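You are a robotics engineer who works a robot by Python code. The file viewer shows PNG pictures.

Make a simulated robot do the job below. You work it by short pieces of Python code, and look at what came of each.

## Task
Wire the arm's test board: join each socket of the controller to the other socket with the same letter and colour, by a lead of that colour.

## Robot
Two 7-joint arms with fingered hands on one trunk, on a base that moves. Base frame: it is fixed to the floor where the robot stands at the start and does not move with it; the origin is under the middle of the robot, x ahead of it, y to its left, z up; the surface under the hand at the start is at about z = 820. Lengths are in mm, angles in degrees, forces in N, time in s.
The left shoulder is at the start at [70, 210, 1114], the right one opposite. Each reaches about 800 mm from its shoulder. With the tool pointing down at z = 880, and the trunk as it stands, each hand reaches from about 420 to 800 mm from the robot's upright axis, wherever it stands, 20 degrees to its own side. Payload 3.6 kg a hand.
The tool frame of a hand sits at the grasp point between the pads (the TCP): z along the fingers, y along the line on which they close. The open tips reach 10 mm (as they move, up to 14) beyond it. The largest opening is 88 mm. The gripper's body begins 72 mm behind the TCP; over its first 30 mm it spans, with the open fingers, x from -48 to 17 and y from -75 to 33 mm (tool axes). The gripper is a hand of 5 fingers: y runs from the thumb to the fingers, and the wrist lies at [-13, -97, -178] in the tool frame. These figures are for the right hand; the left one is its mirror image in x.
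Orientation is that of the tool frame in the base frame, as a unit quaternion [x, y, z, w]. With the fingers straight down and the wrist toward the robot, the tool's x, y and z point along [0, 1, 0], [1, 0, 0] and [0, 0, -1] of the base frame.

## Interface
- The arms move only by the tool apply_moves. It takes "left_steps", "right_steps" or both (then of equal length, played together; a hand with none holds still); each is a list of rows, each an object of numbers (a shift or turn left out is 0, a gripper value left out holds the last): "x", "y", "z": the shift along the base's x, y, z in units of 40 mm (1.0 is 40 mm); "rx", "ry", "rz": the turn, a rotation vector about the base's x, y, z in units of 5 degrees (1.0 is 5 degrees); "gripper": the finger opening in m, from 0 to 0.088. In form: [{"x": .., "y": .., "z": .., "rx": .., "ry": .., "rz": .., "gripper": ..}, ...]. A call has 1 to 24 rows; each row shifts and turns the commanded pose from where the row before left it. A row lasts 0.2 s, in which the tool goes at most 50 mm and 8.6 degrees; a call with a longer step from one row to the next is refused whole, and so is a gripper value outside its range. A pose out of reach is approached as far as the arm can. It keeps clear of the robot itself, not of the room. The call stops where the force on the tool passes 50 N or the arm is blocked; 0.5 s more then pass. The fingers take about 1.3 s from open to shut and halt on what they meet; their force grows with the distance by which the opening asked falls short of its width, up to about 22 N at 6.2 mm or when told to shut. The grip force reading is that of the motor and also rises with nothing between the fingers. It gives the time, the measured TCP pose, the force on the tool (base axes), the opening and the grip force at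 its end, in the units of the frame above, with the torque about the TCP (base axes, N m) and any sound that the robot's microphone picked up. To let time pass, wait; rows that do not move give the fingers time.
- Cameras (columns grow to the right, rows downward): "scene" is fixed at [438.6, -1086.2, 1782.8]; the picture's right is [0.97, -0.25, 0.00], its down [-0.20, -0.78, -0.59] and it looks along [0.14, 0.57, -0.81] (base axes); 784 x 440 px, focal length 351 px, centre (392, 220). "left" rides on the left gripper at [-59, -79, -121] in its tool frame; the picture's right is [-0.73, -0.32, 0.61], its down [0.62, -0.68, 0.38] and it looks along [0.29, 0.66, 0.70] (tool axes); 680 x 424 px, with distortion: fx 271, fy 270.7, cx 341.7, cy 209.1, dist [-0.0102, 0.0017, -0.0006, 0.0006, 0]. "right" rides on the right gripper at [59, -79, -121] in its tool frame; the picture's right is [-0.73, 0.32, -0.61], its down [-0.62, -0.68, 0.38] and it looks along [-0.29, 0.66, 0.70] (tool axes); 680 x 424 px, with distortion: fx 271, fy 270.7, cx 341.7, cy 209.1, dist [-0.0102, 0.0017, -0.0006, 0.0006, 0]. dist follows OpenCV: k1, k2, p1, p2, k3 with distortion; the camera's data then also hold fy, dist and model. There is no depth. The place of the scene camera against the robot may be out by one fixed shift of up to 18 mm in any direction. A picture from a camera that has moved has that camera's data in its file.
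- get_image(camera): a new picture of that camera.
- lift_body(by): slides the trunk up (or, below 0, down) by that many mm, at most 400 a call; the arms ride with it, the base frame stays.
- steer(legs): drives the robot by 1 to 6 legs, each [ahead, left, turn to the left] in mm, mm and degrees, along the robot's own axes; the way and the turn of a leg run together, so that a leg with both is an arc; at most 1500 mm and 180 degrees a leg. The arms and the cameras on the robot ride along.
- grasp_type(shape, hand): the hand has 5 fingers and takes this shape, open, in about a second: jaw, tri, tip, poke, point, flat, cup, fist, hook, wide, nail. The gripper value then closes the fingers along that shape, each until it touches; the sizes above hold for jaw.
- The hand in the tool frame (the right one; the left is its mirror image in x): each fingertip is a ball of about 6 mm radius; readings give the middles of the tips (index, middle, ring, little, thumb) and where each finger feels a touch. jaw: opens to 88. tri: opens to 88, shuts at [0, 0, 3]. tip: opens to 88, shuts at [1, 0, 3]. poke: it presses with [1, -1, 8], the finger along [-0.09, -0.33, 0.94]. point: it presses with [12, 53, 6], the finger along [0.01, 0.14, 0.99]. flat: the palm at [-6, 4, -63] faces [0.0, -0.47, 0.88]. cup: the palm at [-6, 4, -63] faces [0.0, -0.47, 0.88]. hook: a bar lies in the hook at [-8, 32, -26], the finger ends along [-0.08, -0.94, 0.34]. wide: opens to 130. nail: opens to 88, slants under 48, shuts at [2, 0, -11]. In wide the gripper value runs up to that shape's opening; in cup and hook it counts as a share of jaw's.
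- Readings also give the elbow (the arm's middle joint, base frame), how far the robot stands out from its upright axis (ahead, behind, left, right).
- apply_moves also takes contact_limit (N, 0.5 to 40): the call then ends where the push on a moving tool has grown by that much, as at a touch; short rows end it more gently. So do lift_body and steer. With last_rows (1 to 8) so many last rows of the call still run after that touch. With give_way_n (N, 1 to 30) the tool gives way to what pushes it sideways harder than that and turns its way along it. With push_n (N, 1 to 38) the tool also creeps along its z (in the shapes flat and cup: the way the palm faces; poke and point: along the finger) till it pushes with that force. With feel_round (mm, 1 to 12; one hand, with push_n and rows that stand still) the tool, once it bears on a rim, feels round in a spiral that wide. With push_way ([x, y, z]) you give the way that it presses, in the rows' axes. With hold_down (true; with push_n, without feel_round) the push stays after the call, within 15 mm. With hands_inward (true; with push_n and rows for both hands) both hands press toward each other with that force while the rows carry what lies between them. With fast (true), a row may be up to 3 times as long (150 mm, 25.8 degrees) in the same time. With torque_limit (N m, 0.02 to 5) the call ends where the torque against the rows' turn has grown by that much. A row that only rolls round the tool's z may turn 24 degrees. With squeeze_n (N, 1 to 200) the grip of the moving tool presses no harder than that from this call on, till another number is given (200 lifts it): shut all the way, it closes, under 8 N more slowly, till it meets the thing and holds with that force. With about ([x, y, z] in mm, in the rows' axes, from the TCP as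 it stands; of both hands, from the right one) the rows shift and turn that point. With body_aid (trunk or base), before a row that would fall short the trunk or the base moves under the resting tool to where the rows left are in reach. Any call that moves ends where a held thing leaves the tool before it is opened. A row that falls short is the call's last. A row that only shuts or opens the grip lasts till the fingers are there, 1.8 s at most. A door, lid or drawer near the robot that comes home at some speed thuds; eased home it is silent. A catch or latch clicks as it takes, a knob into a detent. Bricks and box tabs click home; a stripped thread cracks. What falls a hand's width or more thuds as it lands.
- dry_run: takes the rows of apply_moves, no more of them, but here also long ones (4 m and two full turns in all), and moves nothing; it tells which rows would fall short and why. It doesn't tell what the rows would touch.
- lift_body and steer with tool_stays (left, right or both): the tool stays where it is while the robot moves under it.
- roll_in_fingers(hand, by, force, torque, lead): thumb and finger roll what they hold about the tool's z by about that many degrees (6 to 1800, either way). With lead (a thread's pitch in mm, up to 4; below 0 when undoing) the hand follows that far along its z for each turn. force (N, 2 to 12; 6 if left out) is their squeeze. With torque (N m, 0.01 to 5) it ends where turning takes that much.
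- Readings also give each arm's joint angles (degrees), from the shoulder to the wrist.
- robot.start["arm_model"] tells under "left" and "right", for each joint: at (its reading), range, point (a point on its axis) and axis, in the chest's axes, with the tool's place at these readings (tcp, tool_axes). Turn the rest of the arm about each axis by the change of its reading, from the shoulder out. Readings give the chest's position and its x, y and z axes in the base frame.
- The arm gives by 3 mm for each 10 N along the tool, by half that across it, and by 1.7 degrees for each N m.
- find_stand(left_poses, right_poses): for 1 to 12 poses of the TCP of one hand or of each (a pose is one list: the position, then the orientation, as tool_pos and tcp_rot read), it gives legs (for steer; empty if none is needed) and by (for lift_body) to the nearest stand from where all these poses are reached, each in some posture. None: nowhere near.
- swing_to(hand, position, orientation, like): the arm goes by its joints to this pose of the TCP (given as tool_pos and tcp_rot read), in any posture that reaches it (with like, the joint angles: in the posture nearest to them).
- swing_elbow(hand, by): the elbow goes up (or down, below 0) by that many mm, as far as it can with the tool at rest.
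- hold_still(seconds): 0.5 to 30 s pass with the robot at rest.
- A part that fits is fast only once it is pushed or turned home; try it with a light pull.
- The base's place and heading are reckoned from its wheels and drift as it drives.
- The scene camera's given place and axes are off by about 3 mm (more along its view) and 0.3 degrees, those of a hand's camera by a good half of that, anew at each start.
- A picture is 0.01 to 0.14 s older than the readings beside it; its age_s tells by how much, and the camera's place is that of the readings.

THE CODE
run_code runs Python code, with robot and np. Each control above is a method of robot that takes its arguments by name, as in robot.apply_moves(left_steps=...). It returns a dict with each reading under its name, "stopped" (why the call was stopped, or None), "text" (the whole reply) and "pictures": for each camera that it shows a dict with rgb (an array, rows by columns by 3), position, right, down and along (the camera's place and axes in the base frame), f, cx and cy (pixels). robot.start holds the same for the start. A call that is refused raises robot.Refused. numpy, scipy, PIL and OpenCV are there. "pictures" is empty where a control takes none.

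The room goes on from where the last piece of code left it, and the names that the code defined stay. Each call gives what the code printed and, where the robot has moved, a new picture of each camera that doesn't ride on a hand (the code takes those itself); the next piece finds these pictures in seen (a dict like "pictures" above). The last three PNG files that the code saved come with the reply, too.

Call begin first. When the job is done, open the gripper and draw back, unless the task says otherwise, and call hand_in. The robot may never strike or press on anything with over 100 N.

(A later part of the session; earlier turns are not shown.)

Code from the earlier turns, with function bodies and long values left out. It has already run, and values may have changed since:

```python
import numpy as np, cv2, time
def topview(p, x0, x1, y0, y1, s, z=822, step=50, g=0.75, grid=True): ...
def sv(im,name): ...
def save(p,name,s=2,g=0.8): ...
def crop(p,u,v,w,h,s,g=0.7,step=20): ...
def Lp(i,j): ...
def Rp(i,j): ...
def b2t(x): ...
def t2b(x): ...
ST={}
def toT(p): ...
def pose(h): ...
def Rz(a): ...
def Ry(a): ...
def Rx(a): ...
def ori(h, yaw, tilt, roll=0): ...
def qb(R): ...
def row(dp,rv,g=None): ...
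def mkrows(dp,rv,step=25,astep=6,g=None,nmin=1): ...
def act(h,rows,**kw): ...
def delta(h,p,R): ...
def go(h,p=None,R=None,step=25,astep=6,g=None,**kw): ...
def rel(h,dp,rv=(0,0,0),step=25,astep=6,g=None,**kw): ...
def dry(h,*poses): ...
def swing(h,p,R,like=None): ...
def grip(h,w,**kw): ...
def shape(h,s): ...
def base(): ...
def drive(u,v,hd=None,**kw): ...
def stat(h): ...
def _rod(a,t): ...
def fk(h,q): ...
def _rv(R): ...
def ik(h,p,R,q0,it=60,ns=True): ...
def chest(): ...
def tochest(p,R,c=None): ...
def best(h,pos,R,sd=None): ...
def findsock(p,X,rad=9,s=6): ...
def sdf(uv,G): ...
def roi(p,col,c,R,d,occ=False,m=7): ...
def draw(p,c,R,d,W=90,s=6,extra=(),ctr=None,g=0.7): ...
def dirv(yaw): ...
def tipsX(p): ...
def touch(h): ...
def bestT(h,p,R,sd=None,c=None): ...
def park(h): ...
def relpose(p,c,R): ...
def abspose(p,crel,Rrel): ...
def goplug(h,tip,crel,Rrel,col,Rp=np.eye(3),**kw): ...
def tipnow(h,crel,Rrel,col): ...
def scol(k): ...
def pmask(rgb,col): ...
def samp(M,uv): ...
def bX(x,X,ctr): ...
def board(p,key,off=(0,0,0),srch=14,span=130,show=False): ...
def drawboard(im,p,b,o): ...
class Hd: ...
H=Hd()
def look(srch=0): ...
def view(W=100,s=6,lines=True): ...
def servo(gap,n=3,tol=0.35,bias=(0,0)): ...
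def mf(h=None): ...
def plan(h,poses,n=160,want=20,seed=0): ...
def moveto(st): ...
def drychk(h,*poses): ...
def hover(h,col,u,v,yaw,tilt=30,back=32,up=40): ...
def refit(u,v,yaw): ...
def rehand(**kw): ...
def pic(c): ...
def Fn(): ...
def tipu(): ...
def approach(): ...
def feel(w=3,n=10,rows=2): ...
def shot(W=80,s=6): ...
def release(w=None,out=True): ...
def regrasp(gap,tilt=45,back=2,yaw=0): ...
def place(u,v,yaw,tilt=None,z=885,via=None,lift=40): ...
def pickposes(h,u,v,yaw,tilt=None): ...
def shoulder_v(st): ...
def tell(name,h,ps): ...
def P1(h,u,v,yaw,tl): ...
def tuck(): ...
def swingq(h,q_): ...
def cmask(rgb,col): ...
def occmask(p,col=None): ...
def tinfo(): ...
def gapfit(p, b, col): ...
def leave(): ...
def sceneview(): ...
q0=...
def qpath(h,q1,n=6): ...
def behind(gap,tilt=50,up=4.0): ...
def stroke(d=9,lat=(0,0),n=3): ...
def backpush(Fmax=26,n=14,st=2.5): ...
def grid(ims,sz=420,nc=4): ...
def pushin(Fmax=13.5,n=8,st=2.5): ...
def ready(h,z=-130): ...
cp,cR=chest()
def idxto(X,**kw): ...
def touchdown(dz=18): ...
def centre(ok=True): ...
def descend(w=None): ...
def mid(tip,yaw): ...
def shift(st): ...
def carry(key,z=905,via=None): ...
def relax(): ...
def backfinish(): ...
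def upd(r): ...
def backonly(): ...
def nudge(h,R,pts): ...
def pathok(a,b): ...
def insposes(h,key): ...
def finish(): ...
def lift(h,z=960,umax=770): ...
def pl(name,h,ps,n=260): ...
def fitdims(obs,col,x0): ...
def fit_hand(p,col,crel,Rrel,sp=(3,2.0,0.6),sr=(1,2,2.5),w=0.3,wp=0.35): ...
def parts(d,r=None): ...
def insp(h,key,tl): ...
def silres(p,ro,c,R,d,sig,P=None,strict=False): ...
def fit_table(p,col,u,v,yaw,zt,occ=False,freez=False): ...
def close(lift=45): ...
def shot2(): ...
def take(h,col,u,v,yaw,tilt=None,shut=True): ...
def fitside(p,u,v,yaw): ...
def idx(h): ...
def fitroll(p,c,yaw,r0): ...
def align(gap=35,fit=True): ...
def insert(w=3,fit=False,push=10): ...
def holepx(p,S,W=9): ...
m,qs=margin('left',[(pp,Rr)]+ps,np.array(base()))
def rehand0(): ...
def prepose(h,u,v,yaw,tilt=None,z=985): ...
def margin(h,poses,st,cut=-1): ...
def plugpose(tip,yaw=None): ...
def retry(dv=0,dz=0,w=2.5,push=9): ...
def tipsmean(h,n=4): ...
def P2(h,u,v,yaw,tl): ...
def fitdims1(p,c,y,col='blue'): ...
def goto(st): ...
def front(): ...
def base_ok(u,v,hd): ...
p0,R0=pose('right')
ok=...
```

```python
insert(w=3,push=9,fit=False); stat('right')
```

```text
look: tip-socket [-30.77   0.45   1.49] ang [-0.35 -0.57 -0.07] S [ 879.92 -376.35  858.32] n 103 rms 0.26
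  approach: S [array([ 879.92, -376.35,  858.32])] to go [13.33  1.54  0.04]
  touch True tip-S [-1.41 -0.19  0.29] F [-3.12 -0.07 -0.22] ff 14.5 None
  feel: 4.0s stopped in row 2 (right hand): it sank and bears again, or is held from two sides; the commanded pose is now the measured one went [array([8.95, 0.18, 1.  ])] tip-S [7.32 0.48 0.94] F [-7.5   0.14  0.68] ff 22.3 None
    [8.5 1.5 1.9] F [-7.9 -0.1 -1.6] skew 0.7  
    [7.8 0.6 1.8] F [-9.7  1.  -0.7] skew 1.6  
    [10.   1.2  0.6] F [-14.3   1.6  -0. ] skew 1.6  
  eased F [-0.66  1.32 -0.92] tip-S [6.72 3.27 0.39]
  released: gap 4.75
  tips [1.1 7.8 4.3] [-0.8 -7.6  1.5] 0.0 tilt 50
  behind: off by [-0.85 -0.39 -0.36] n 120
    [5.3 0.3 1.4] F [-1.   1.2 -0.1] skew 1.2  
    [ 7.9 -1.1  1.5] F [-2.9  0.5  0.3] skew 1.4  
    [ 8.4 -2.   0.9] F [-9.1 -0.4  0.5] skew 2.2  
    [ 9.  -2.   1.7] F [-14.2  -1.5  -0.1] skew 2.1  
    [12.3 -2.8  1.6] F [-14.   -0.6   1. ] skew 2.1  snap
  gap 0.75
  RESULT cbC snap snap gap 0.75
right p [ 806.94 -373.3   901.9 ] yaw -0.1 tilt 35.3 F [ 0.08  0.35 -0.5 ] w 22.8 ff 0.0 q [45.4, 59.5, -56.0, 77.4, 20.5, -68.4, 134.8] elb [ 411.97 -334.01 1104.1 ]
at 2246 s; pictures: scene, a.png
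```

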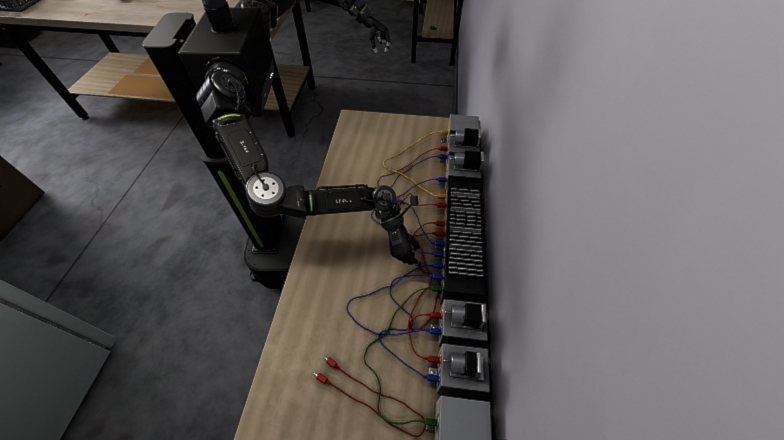

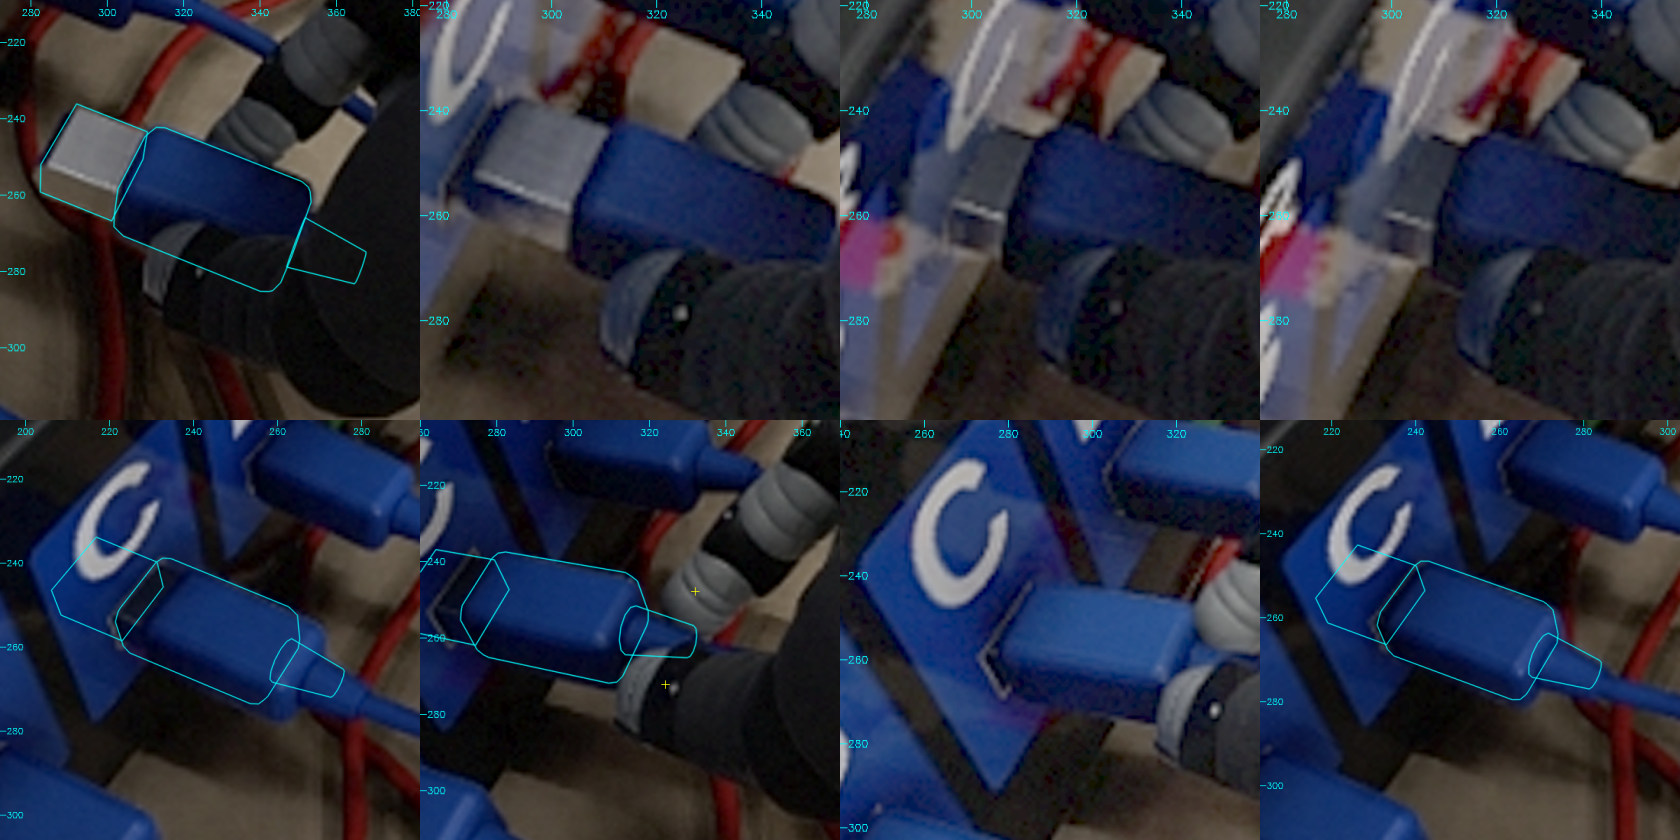

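```python
lift('right',1000,700); print(ready('right'))
H.off[:2]=(-28,-31)
s1=pl('R4a','right',pickposes('right',597,-655,153)+P1('right',520,-520,125,38),600)
s2=pl('crB','right',insposes('right','crB'),500)
print(pathok(base(),s1))
```

```text
right p [ 679.22 -111.24 1083.6 ] yaw 84.7 tilt 25.0 F [ 0.59 -0.95  0.  ] w 22.4 ff 0.1 q [67.4, 79.3, -60.9, 124.0, 70.9, -58.5, 66.4] elb [ 360.23 -385.33 1202.1 ]
True
R4a right [ 224. -427.    3.] m 16 True
crB right [150. 300.   8.] m 17 True
True
at 2249 s; pictures: scene
```

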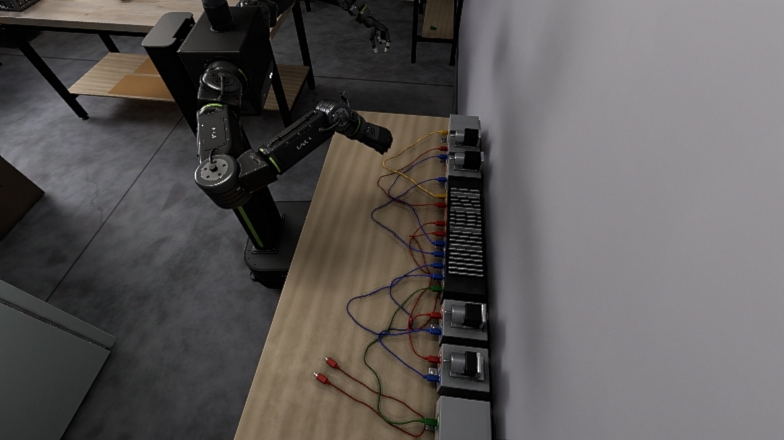

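```python
moveto((218,-415,3)); print(ST['stands out'])
ok=prepose('right',597,-655,153) and take('right','red',597,-655,153,shut=False); print(ok); stat('right')
```

```text
base [ 218.7 -412.3    3. ]
[531.0, 267.0, 575.0, 578.0]
  prepose m 8 low 992 umax 724 vmin -910 [ 73.  75. -86.  96. 137. -73. -40.]
right p [ 624.06 -668.27  986.7 ] yaw 152.9 tilt 38.2 F [0.19 0.07 0.  ] w 22.4 ff 0.2 q [64.1, 75.2, -77.3, 96.9, 134.4, -73.4, -39.0] elb [ 415.49 -902.63 1181.6 ]
  plug [ 593.75 -654.5   828.9 ] yaw 148.5 e 0.13
right p [ 626.73 -669.59  871.3 ] yaw 152.7 tilt 38.1 F [0.08 0.35 0.2 ] w 24.1 ff 0.1 q [51.4, 67.1, -77.9, 85.0, 132.9, -67.1, -51.8] elb [ 433.7  -884.96 1132.8 ]
  down: touch True tips z 827.1 827.7 plug-pinch [ 0.28  0.76 -1.29] dyaw 1.8 e 0.09
True
right p [ 597.25 -654.93  830.3 ] yaw 148.7 tilt 38.0 F [-1.02  0.68  1.1 ] w 23.6 ff 0.0 q [46.5, 69.0, -81.6, 89.8, 134.7, -56.4, -54.0] elb [ 417.03 -887.63 1124.3 ]
at 2263 s; pictures: scene, a.png
```

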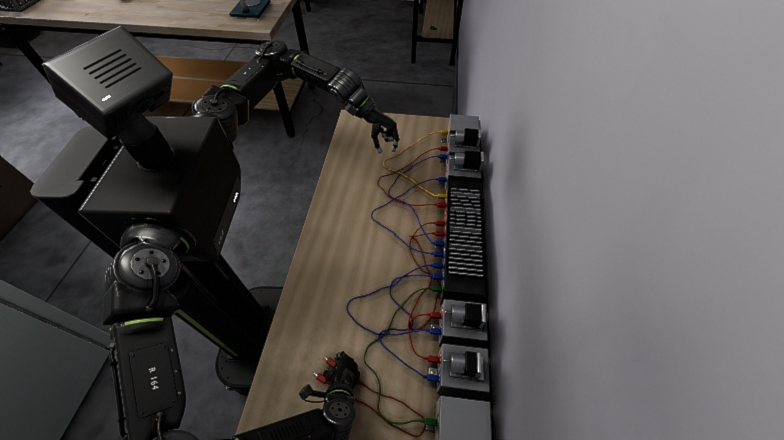

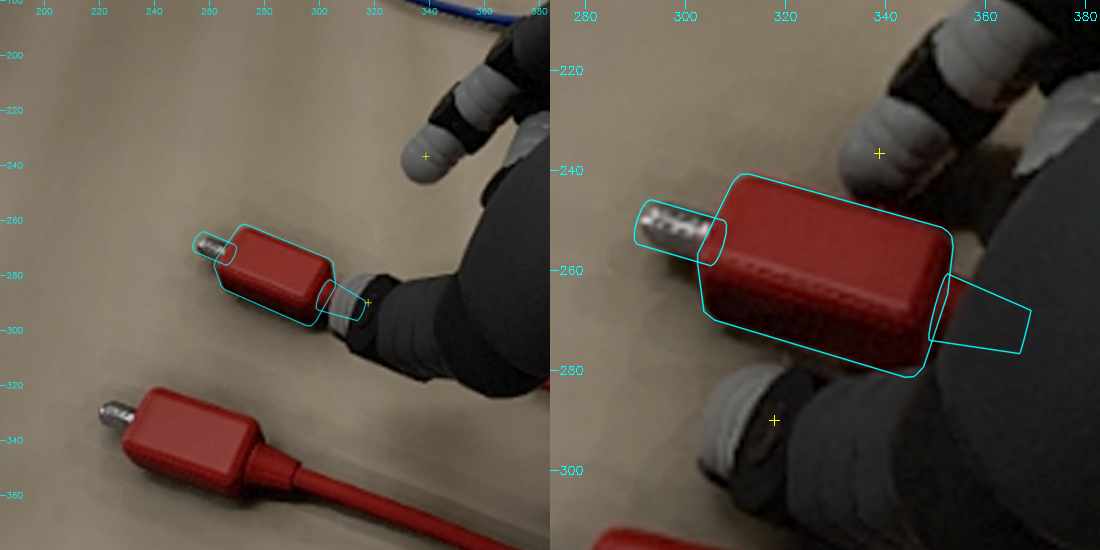

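```python
ok=close(); H.pk=[H.im2,H.im3]; sv(grid(H.pk,500),'a.png'); V=[]
def scv(v0=-790,v1=-100): return topview(pic('scene'),400,910,v0,v1,1.1,z=820,grid=False)
for w in(((505,-570,875),140),((490,-460,880),115)):
    ok=ok and mid(*w); stat('right'); V.append(scv())
sv(np.hstack(V),'c.png')
```

```text
shut: w 9.7 ff 9.9 16.0 [[0.0, 6.7, 3.0], None, None, None, [0.7, -8.1, 3.4]]
  in-hand change [-0.17  2.12 -0.15 -0.    1.43  0.67] w 10.1
  crel [-0.81 -0.12  6.2 ] ff 9.7
right p [ 525.72 -587.8   881.5 ] yaw 139.3 tilt 39.4 F [-0.07  0.19  0.4 ] w 10.1 ff 9.7 q [43.2, 81.1, -82.6, 120.4, 125.9, -34.5, -33.4] elb [ 368.92 -913.15 1161.2 ]
right p [ 499.98 -484.58  883.8 ] yaw 114.7 tilt 39.1 F [-1.89 -0.1   0.4 ] w 10.6 ff 9.5 q [22.6, 72.0, -72.8, 140.3, 22.3, -25.7, 75.8] elb [ 367.75 -897.28 1107.2 ]
at 2276 s; pictures: scene, a.png, c.png
```

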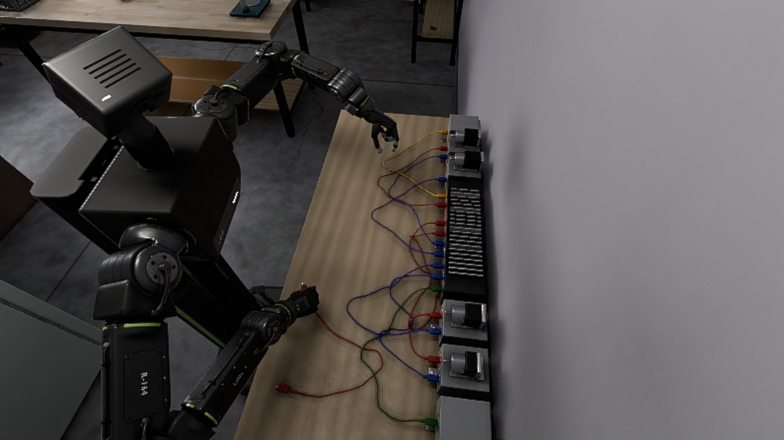

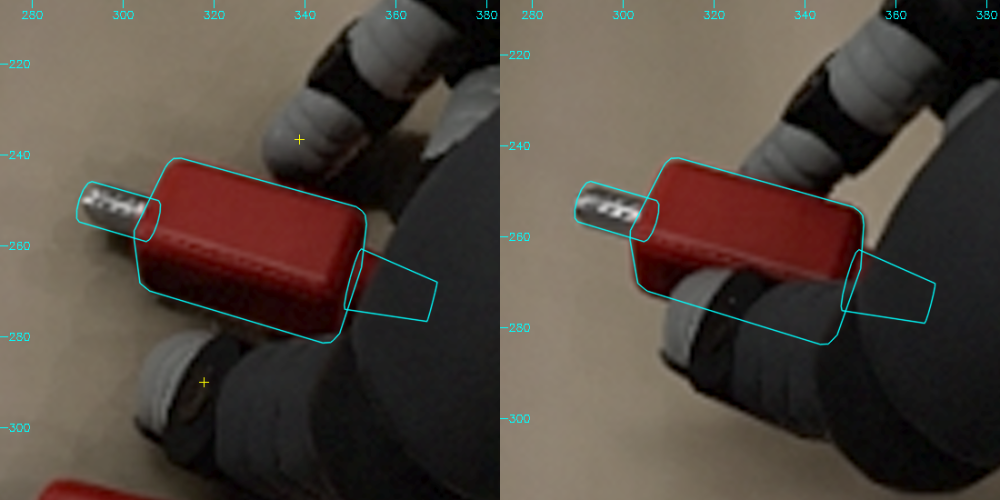

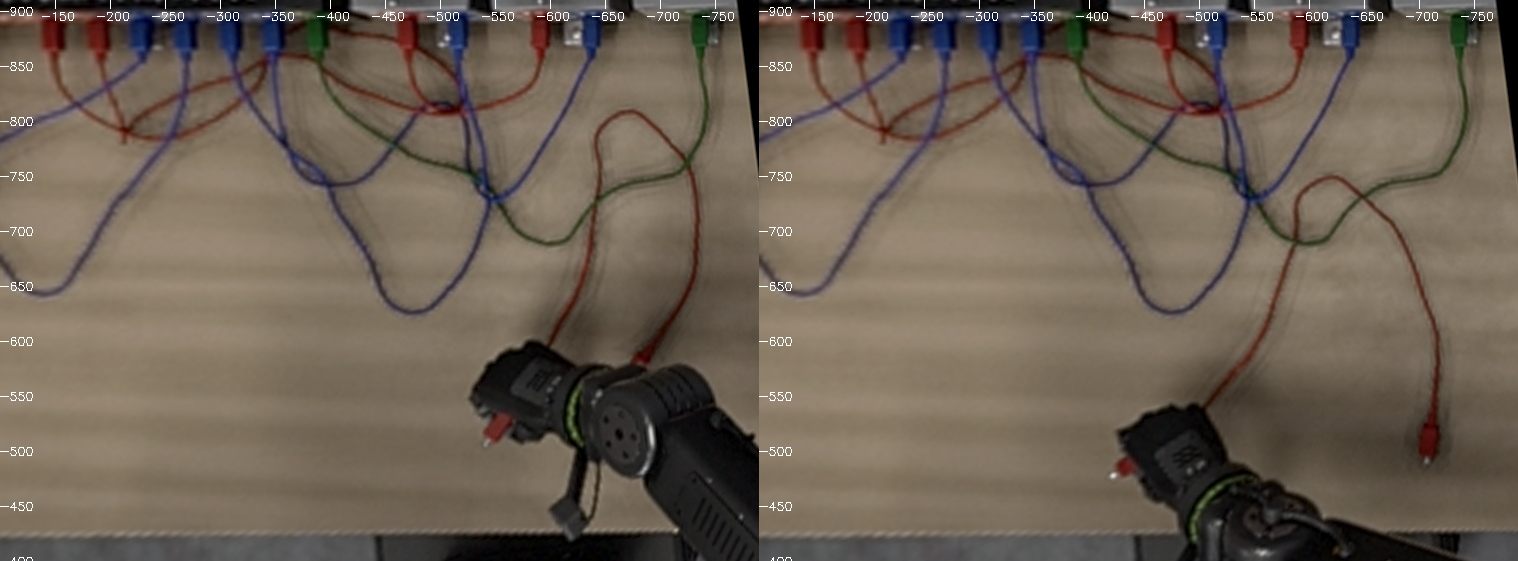

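```python
V=[]
ok=mid((560,-430,915),100) and goto((185,-230,3)); V.append(scv())
for w in(((585,-360,935),92),):
    ok=ok and mid(*w); stat('right'); V.append(scv())
sv(np.hstack(V),'c.png')
```

```text
base [ 188.  -231.8    2.9]
right p [ 566.33 -457.93  919.3 ] yaw 99.1 tilt 39.1 F [ 0.22 -0.02 -0.4 ] w 10.5 ff 10.0 q [24.1, 93.6, -63.2, 127.7, 95.0, -7.0, 22.3] elb [ 299.98 -741.89 1214.5 ]
right p [ 588.26 -384.79  940.6 ] yaw 91.6 tilt 39.1 F [ 0.24 -0.34 -0.8 ] w 9.4 ff 9.4 q [27.6, 82.2, -59.5, 136.7, 30.0, -27.4, 92.9] elb [ 326.02 -735.45 1164.1 ]
at 2289 s; pictures: scene, c.png
```

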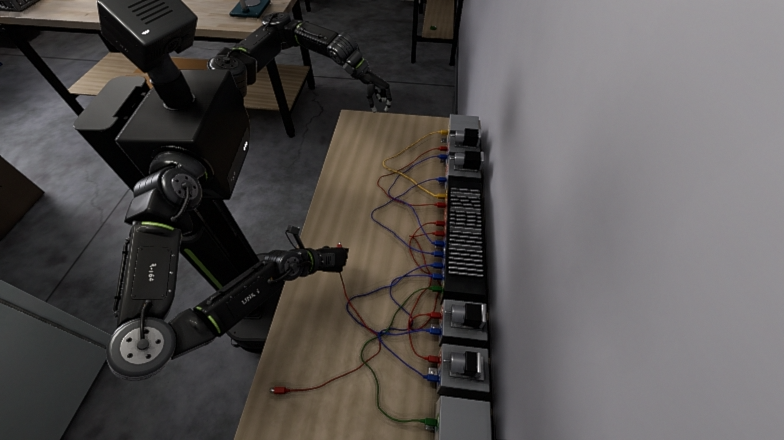

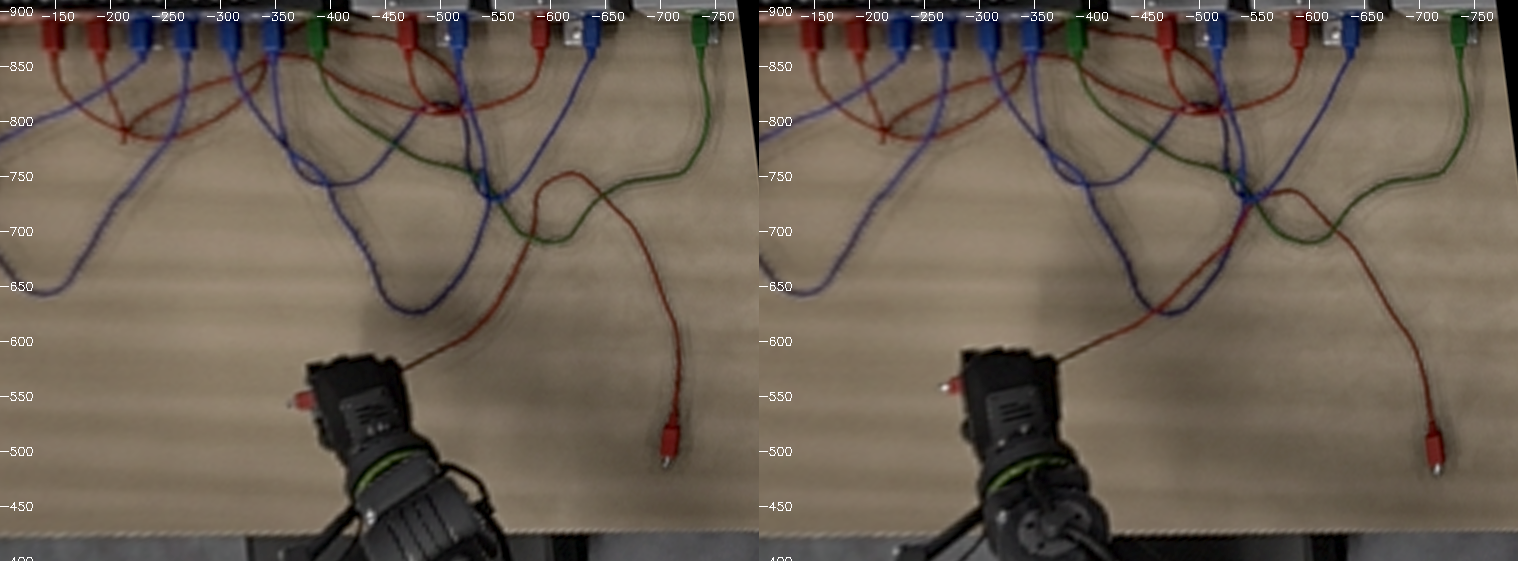

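```python
V=[]
ok=goto((180,-90,3))
for w in(((570,-295,935),92),((570,-225,935),92)):
    ok=ok and mid(*w); stat('right'); V.append(scv())
sv(np.hstack(V),'c.png')
```

```text
base [ 178.3 -144.5    2.9]
right p [ 588.05 -385.08  940.3 ] yaw 91.7 tilt 39.2 F [-0.18  0.47  0.7 ] w 9.4 ff 10.0 q [22.4, 95.2, -57.5, 128.6, 61.2, -8.3, 63.5] elb [ 291.27 -659.38 1223.3 ]
  base [183.5 -96.3   2.8]
right p [ 587.81 -384.75  940.1 ] yaw 91.7 tilt 39.2 F [ 0.26 -0.11 -0.6 ] w 9.4 ff 9.6 q [44.1, 99.3, -79.6, 121.6, 134.6, -10.6, -11.8] elb [ 269.38 -607.06 1235.2 ]
right p [ 568.92 -319.55  939.4 ] yaw 91.6 tilt 39.2 F [-0.15 -0.7   0.4 ] w 9.4 ff 9.9 q [-25.7, 111.9, -22.1, 132.9, 119.2, 15.2, 13.2] elb [ 349.91 -580.44 1296.2 ]
  off right [-1.62  2.53 -0.69] [0.01 0.02 0.04]
right p [ 572.65 -253.96  941.  ] yaw 91.5 tilt 39.3 F [ 0.07 -0.19  0.6 ] w 9.4 ff 10.2 q [-48.9, 125.3, -0.8, 138.1, 139.3, 31.6, 3.5] elb [ 432.27 -536.25 1308.6 ]
at 2302 s; pictures: scene, c.png
```

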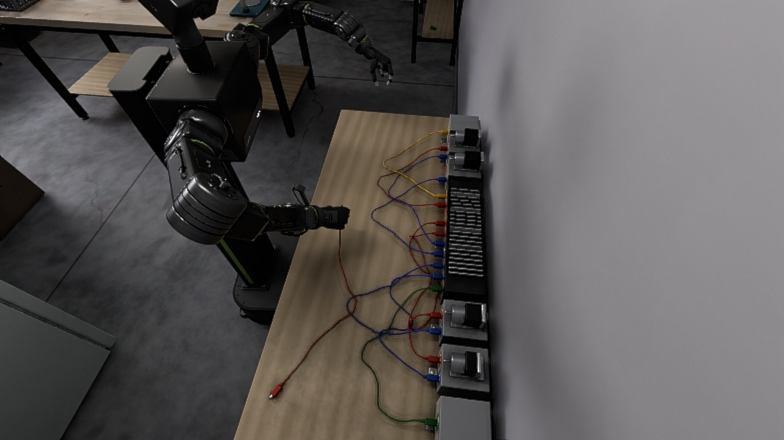

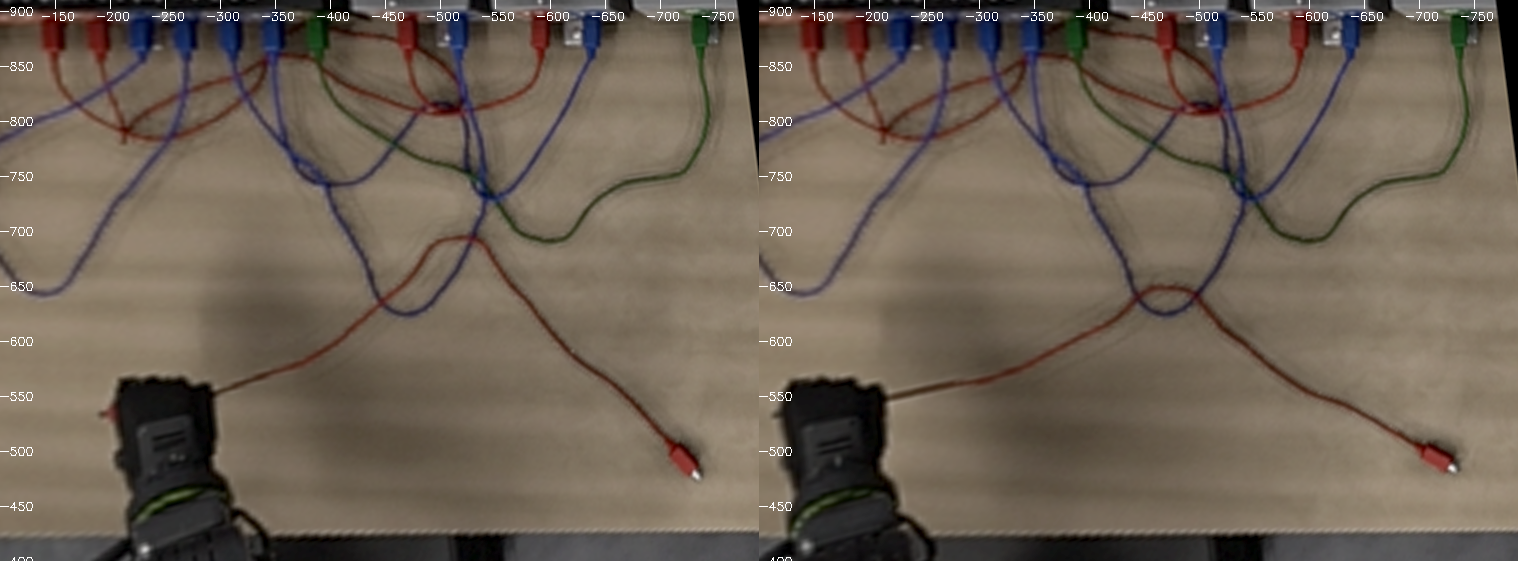

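```python
V=[]
def scv(v0=-790,v1=150): return topview(pic('scene'),400,910,v0,v1,0.9,z=820,grid=False)
for i in range(2):
    u0,v0,h0=base(); r=drive(u0-12,v0+140,None,contact_limit=6); print(np.round(base())); stat('right'); V.append(scv())
    if r['stopped']: break
sv(np.hstack(V),'c.png'); rehand(sp=(2,1.5,0.4),sr=(1.5,8,1.0)); sv(H.im3,'a.png')
```

```text
[171.  48.   3.]
right p [ 561.45 -115.5   941.1 ] yaw 91.6 tilt 39.2 F [-0.83  0.21  0.2 ] w 9.1 ff 10.1 q [-48.9, 125.4, -0.8, 138.1, 139.3, 31.6, 3.6] elb [ 416.   -401.28 1309.8 ]
[161. 186.   3.]
right p [547.55  22.76 941.1 ] yaw 91.3 tilt 39.1 F [ 0.67  0.48 -0.7 ] w 9.1 ff 9.4 q [-48.8, 125.4, -0.9, 138.1, 139.3, 31.7, 3.5] elb [ 404.39 -263.95 1309.5 ]
  in-hand change [-0.34  0.5  -0.05 -0.05 -6.48 -0.26] w 9.1
at 2309 s; pictures: scene, c.png, a.png
```

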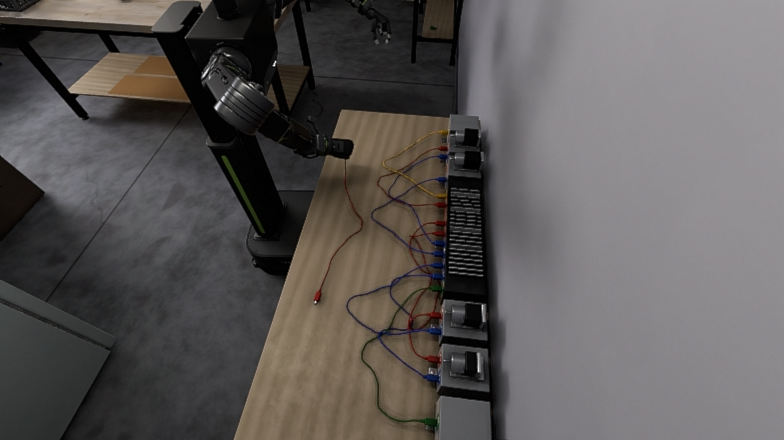

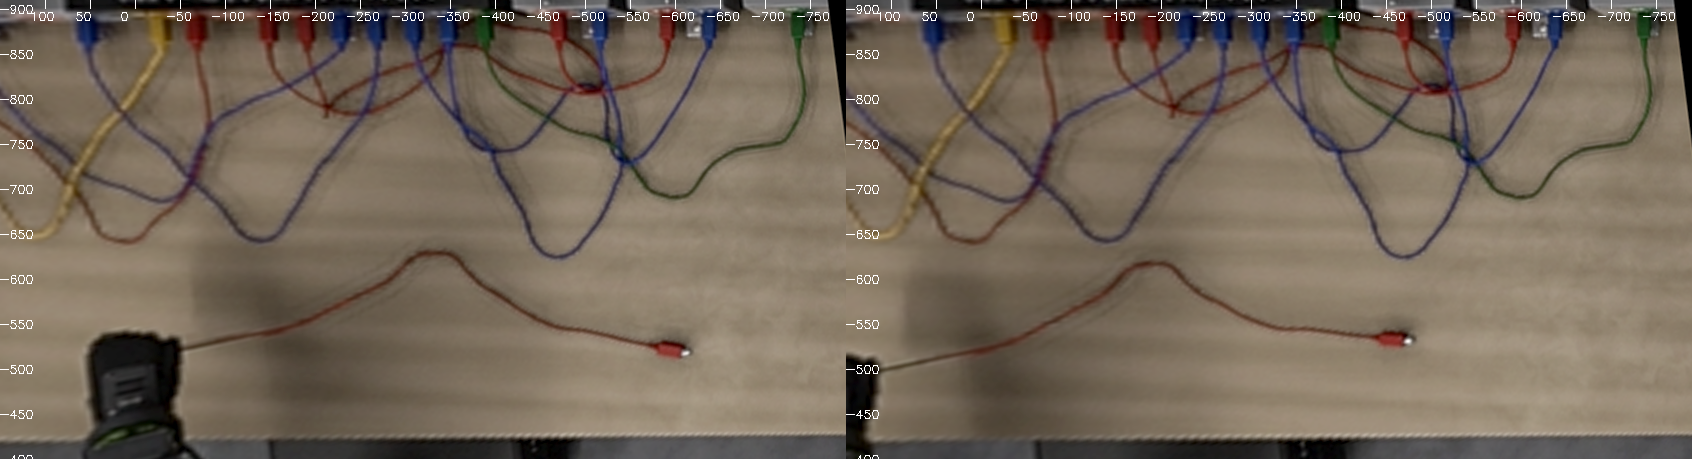

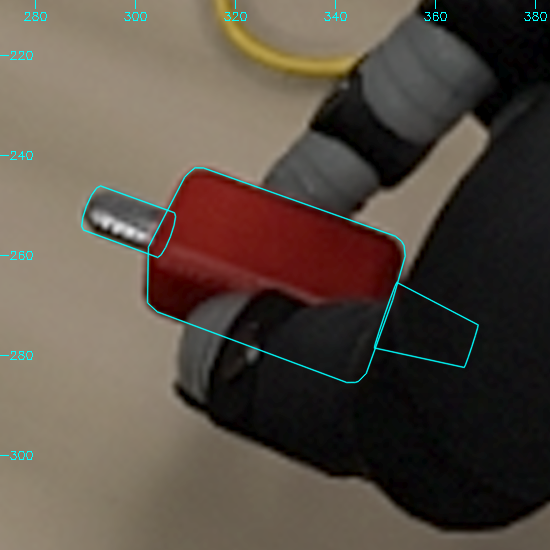

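```python
ok=mid((650,-10,935),70); stat('right')
ok=ok and goto((152,298,8)) and mid((740,-90,925),35); stat('right')
rehand(sp=(2,1.5,0.4),sr=(1.5,8,1.0)); sv(H.im3,'a.png'); print(ok); sv(sceneview(),'c.png')
p=H.p; b=board(p,'crB',H.off,22); print(b['x'],b['n'],b['rms'])
```

```text
right p [644.31 -33.95 939.1 ] yaw 69.9 tilt 33.0 F [0.02 0.22 0.  ] w 9.0 ff 10.2 q [-49.7, 137.7, 1.9, 128.1, 163.5, 37.8, 8.5] elb [ 441.44 -215.7  1341.6 ]
  base [151.2 295.3   8.1]
right p [643.92 -33.78 938.7 ] yaw 70.0 tilt 32.8 F [-0.09  0.5   0.  ] w 9.0 ff 10.1 q [-21.4, 115.7, -27.8, 118.0, 141.2, 17.4, 11.3] elb [ 357.73 -167.63 1320.  ]
  DRY: right hand would fall short: row 1 (row 1: joint 2, 5 at its end (1 is at the shoulder); short by 4.0 mm and 2.0 degrees; another posture of the arm reaches the last pose; with body_aid the robot looks for a place from which the rows are in reach)
right p [643.92 -33.78 938.7 ] yaw 70.0 tilt 32.8 F [-0.09  0.5   0.  ] w 9.0 ff 10.1 q [-21.4, 115.7, -27.8, 118.0, 141.2, 17.4, 11.3] elb [ 357.73 -167.63 1320.  ]
  in-hand change [ 0.26  0.04 -0.02 -0.01 -3.99 -0.15] w 9.0
False
[ -6.84 -40.45  -2.6    0.63   0.14  -1.25  -0.1 ] 151 0.14644631925540583
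at 2318 s; pictures: scene, a.png, c.png
```

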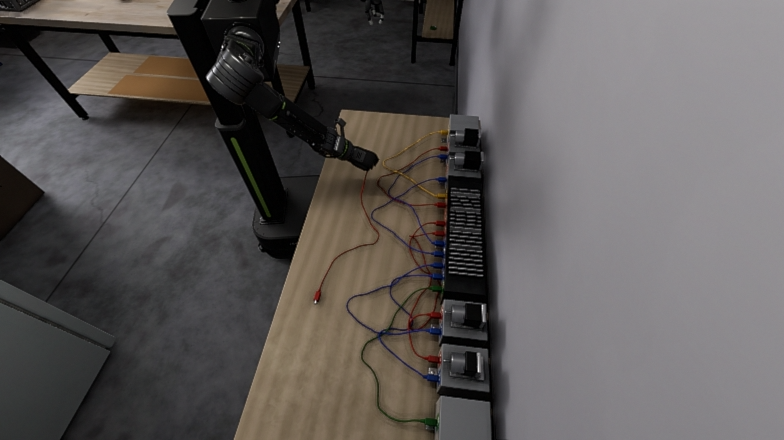

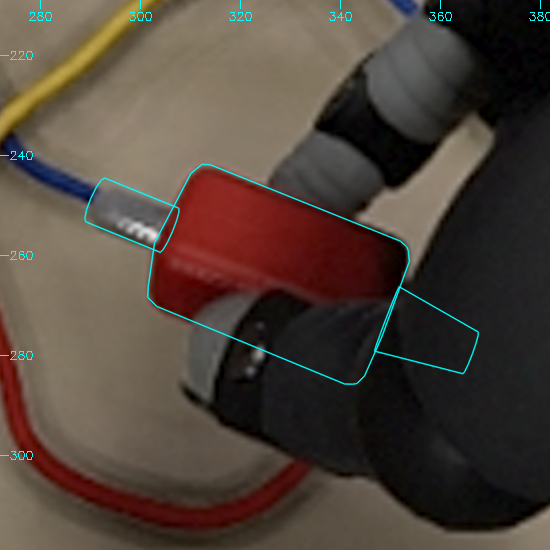

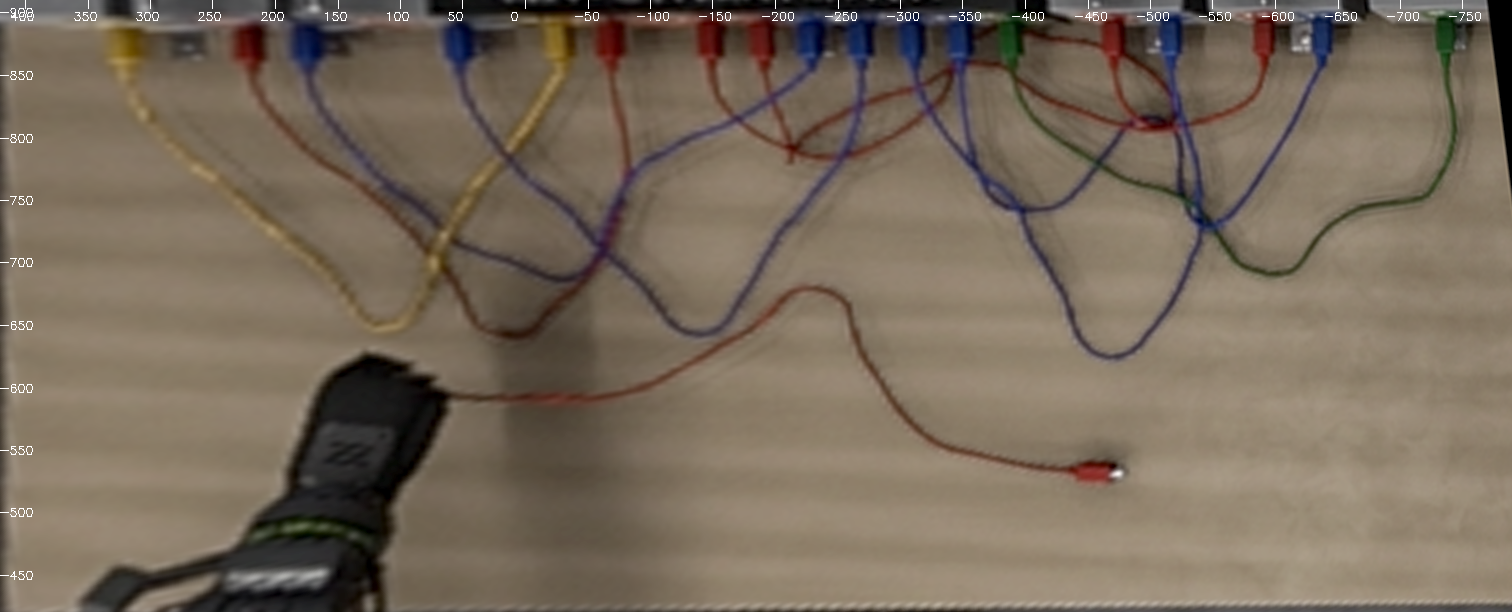

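```python
H.off=b['x'][:3].copy()
r=upd(robot.swing_elbow(hand='right',by=-170)); print(r['stopped']); stat('right')
ok=mid((740,-90,920),35); stat('right'); rehand(sp=(2,1.5,0.4),sr=(1.5,8,1.0)); sv(H.im3,'a.png'); print(ok)
```

```text
None
right p [643.27 -34.03 938.9 ] yaw 70.0 tilt 32.8 F [-0.07  0.19 -0.3 ] w 9.0 ff 10.0 q [-11.3, 108.9, -32.0, 117.9, 163.3, 13.4, -16.3] elb [ 332.76 -184.5  1296.2 ]
  DRY: right hand would fall short: row 1 (row 1: joint 2, 5 at its end (1 is at the shoulder); short by 10.0 mm and 4.0 degrees; another posture of the arm reaches the last pose; with body_aid the robot looks for a place from which the rows are in reach)
right p [643.27 -34.03 938.9 ] yaw 70.0 tilt 32.8 F [-0.07  0.19 -0.3 ] w 9.0 ff 10.0 q [-11.3, 108.9, -32.0, 117.9, 163.3, 13.4, -16.3] elb [ 332.76 -184.5  1296.2 ]
  in-hand change [ 0.01  0.03 -0.02 -0.01 -0.76 -0.08] w 9.0
False
at 2319 s; pictures: scene, a.png
```

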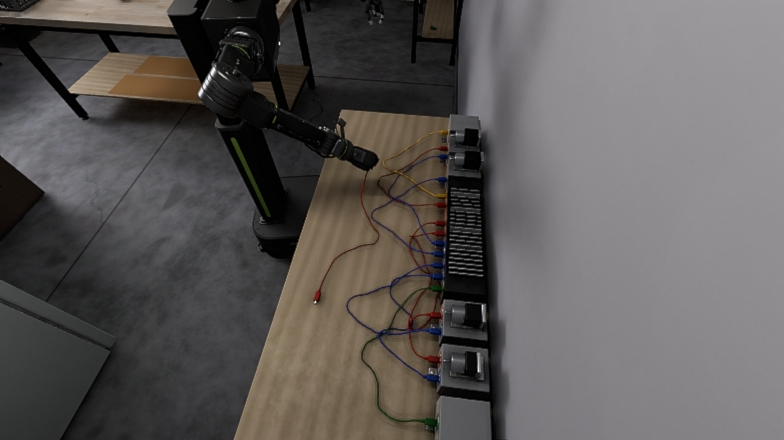

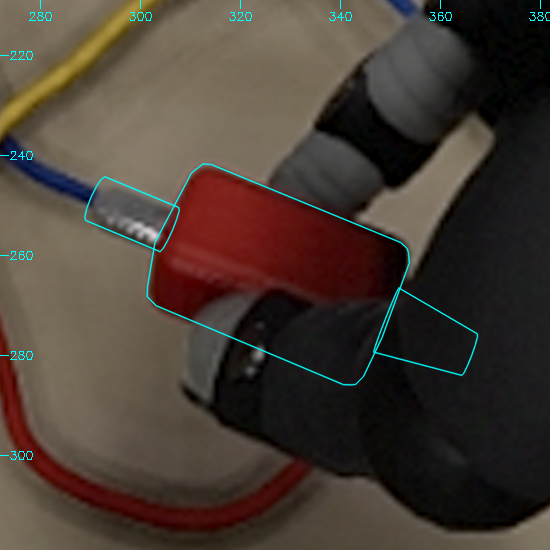

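```python
tp_,R_=plugpose((680,-40,940),55)
m,qs=margin('right',[(tp_,R_),plugpose((740,-90,920),35)]+insposes('right','crB'),np.array(base())); print(m,np.round(qs))
print(qpath('right',qs[0],9))
q0=np.array(ST['right_joint angles']); cp,cR=chest()
for t in np.linspace(0,1,5):
    pp_,RR,P,A=fk('right',q0+(qs[0]-q0)*t); f_=(cR@RR)[:,0]; print('yaw %.0f tilt %.0f roll %.0f'%(np.degrees(np.arctan2(f_[1],f_[0])),np.degrees(np.arcsin(f_[2])),np.degrees(np.arcsin((cR@RR)[2,1]))))
```

```text
Traceback (most recent call last):
  File "code223", line 2, in <module>
    m,qs=margin('right',[(tp_,R_),plugpose((740,-90,920),35)]+insposes('right','crB'),np.array(base())); print(m,np.round(qs))
                                                                                                                 ~~~~~~~~^^^^
TypeError: loop of ufunc does not support argument 0 of type NoneType which has no callable rint method
at 2319 s; pictures: none, as the robot has not moved
```

```python
st=np.array(base()); print(st,H.off)
for nm,ps in(('cur',[pose('right')]),('55',[plugpose((680,-40,940),55)]),('35',[plugpose((740,-90,920),35)]),('18',[plugpose((790,-150,900),15)]),('ins38',insposes('right','crB')),('ins',[plugpose((835,-183,872),0),plugpose((900,-183,858),0)])):
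    m,qs=margin('right',ps,st); print(nm,'%.0f'%m,None if qs is None else np.round(qs).tolist())
```

```text
[151.17 295.32   8.1 ] [ -6.84 -40.45  -2.6 ]
cur 26 [[59.0, 98.0, -88.0, 118.0, 44.0, -19.0, 91.0]]
55 26 [[59.0, 95.0, -83.0, 118.0, 36.0, -37.0, 107.0]]
35 31 [[57.0, 85.0, -80.0, 106.0, 32.0, -50.0, 121.0]]
18 21 [[57.0, 74.0, -77.0, 89.0, 33.0, -60.0, 129.0]]
ins38 -1 None
ins -1 None
at 2319 s; pictures: none, as the robot has not moved
```

```python
m,qs=margin('right',[(tp_,R_)],st); print(qpath('right',qs[0],9))
q0=np.array(ST['right_joint angles']); cp,cR=chest()
for t in np.linspace(0,1,5):
    pp_,RR,P,A=fk('right',q0+(qs[0]-q0)*t); f_=(cR@RR)[:,0]; print('yaw %.0f tilt %.0f roll %.0f'%(np.degrees(np.arctan2(f_[1],f_[0])),np.degrees(np.arcsin(f_[2])),np.degrees(np.arcsin((cR@RR)[2,1]))))
qsw=qs[0]
s2=pl('crB','right',[plugpose((835,-183,872),0),plugpose((903,-183,858),0)]+insposes('right','crB'),700); print(pathok(base(),s2))
```

```text
[[ 641.  -33.  940.  331. -184. 1296.  513. -100. 1083.]
 [ 635.  -18.  953.  317. -190. 1290.  511. -105. 1087.]
 [ 624.   -7.  957.  305. -194. 1281.  509. -108. 1090.]
 [ 614.   -1.  954.  296. -197. 1271.  510. -109. 1091.]
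 [ 607.   -2.  947.  291. -200. 1260.  511. -107. 1092.]
 [ 608.   -9.  939.  288. -202. 1249.  515. -102. 1093.]
 [ 618.  -22.  934.  288. -203. 1238.  520.  -96. 1095.]
 [ 639.  -39.  936.  291. -203. 1228.  527.  -88. 1098.]
 [ 668.  -57.  951.  296. -202. 1220.  534.  -79. 1102.]]
yaw 70 tilt 33 roll 0
yaw 72 tilt 41 roll -4
yaw 69 tilt 39 roll -11
yaw 62 tilt 31 roll -12
yaw 55 tilt 28 roll -0
crB right [171. 289.  17.] m 17 True
True
at 2319 s; pictures: none, as the robot has not moved
```

```python
swing('right',tp_,R_,qsw); stat('right')
ok=mid((740,-90,920),35) and goto(s2); rehand(sp=(2,1.5,0.4),sr=(1.5,8,1.0)); sv(H.im3,'a.png')
if ok: ok=carry('crB',z=900,via=[((800,-150,902),15)])
if ok: front()
sv(sceneview(),'c.png')
```

```text
Traceback (most recent call last):
  File "code226", line 1, in <module>
    swing('right',tp_,R_,qsw); stat('right')
    ~~~~~^^^^^^^^^^^^^^^^^^^^
Refused: it found no way there; nothing moved
at 2319 s; pictures: scene
```

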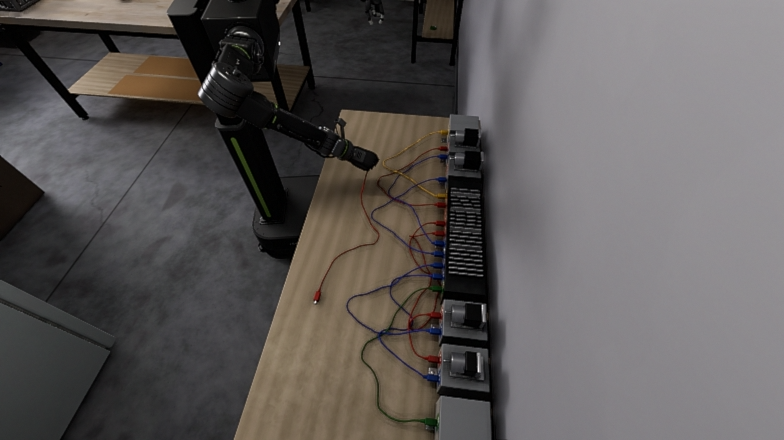

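```python
p0,R0=pose('right'); w=(p0+[0,-20,70],R0)
if drychk('right',w): go('right',*w,step=15,contact_limit=5)
stat('right'); done=False
for tip,yw_ in(((680,-50,1010),55),((650,-30,1010),70),((700,-70,1000),45)):
    tp_,R_=plugpose(tip,yw_); m,qs=margin('right',[(tp_,R_)],np.array(base())); qp=qpath('right',qs[0],9); print(np.round(qs[0]),qp[:,2].min(),qp[:,0].max())
    try: swing('right',tp_,R_,qs[0]); done=True; break
    except robot.Refused as e: print('refused',e)
stat('right')
```

```text
right p [ 642.5   -53.99 1006.9 ] yaw 70.0 tilt 32.8 F [-0.15 -0.17  0.3 ] w 9.0 ff 9.8 q [0.9, 120.2, -39.5, 120.0, 151.2, 5.3, 3.1] elb [ 308.64 -168.72 1352.7 ]
[ 69. 100. -80. 121.  54. -44.  92.] 1001.0 668.0
refused it found no way there; nothing moved
[ 70. 104. -82. 121.  70. -35.  67.] 1009.0 644.0
refused it found no way there; nothing moved
[ 67.  96. -79. 118.  46. -50. 104.] 984.0 684.0
refused it found no way there; nothing moved
right p [ 642.5   -53.99 1006.9 ] yaw 70.0 tilt 32.8 F [-0.15 -0.17  0.3 ] w 9.0 ff 9.8 q [0.9, 120.2, -39.5, 120.0, 151.2, 5.3, 3.1] elb [ 308.64 -168.72 1352.7 ]
at 2323 s; pictures: scene
```

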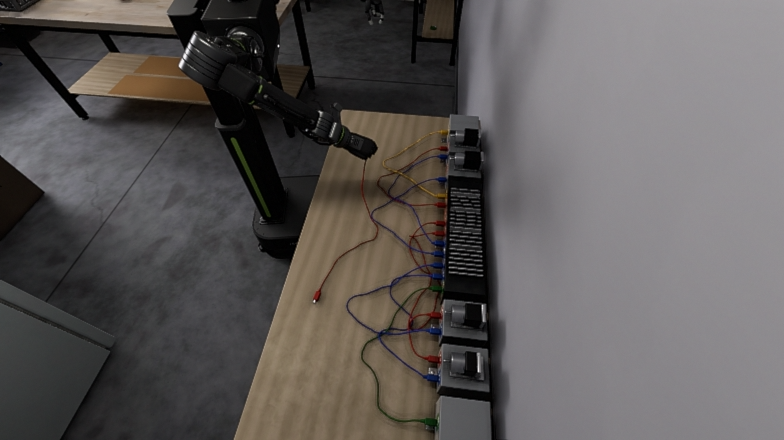

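```python
def qpose(h,q_):
    pp_,RR,P,A=fk(h,np.array(q_,float)); cp,cR=chest(); return cp+cR@pp_,cR@RR
q0=np.array(ST['right_joint angles']); q1=q0.copy(); q1[5]=-22; q1[4]=140
pa_,Ra_=qpose('right',q1); pb_,Rb_=qpose('right',q0); p0,R0=pose('right'); w=(p0+(pa_-pb_)*[1,1,0.3],Ra_@Rb_.T@R0); print(w[0])
if drychk('right',w): go('right',*w,step=12,astep=4,contact_limit=5)
stat('right')
r=upd(robot.swing_elbow(hand='right',by=-160)); stat('right')
print(drychk('right',plugpose((680,-50,960),55),plugpose((740,-90,920),35)))
```

```text
[553.59 -29.83 996.56]
right p [553.96 -30.05 997.6 ] yaw 79.8 tilt 25.0 F [-0.24 -0.2  -0.5 ] w 9.0 ff 10.5 q [6.5, 121.6, -40.4, 120.6, 138.1, -26.6, 6.5] elb [ 296.25 -166.7  1364.5 ]
right p [553.99 -30.14 997.9 ] yaw 79.8 tilt 24.9 F [-1.04 -0.09  0.6 ] w 9.7 ff 9.6 q [84.8, 106.0, -91.5, 120.8, 101.8, -58.1, 31.7] elb [ 237.82 -207.53 1208.5 ]
True
at 2331 s; pictures: scene
```

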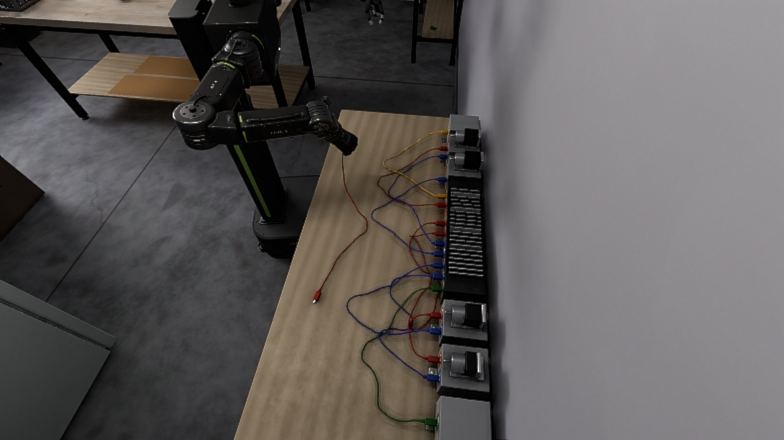

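```python
ok=mid((680,-50,955),55) and mid((740,-90,920),35) and goto(s2); rehand(sp=(2,1.5,0.4),sr=(1.5,8,1.0)); sv(H.im3,'a.png')
if ok: ok=carry('crB',z=900,via=[((800,-150,902),15)])
if ok: front()
sv(sceneview(),'c.png')
```

```text
base [171.7 291.8  17.3]
right p [ 721.12 -104.16  925.3 ] yaw 35.0 tilt 27.8 F [-0.17  0.15  0.1 ] w 9.3 ff 10.0 q [76.0, 103.2, -102.2, 116.3, 30.0, -48.3, 125.6] elb [ 348.23 -192.73 1203.5 ]
  in-hand change [ 0.86 -0.32  0.01 -0.   -5.04 -0.19] w 9.3
right p [ 817.32 -183.    878.8 ] yaw 0.4 tilt 23.0 F [1.38 0.32 0.  ] w 10.5 ff 10.4 q [72.5, 76.2, -98.4, 77.2, 43.9, -65.0, 136.9] elb [ 475.67 -139.99 1160.8 ]
  look: tip-socket [-48.64   1.8   14.87] ang [-0.32 -0.29  2.92] S [ 893.16 -184.86  857.77] n 135 rms 0.20
  in-hand change [-1.05  0.03 -0.03 -0.05  4.25  0.07] w 10.5
  look: tip-socket [-49.76   1.85  13.19] ang [-0.28  3.93  2.96] S [ 893.17 -184.86  857.72] n 133 rms 0.21
at 2352 s; pictures: scene, a.png, b.png, c.png
```

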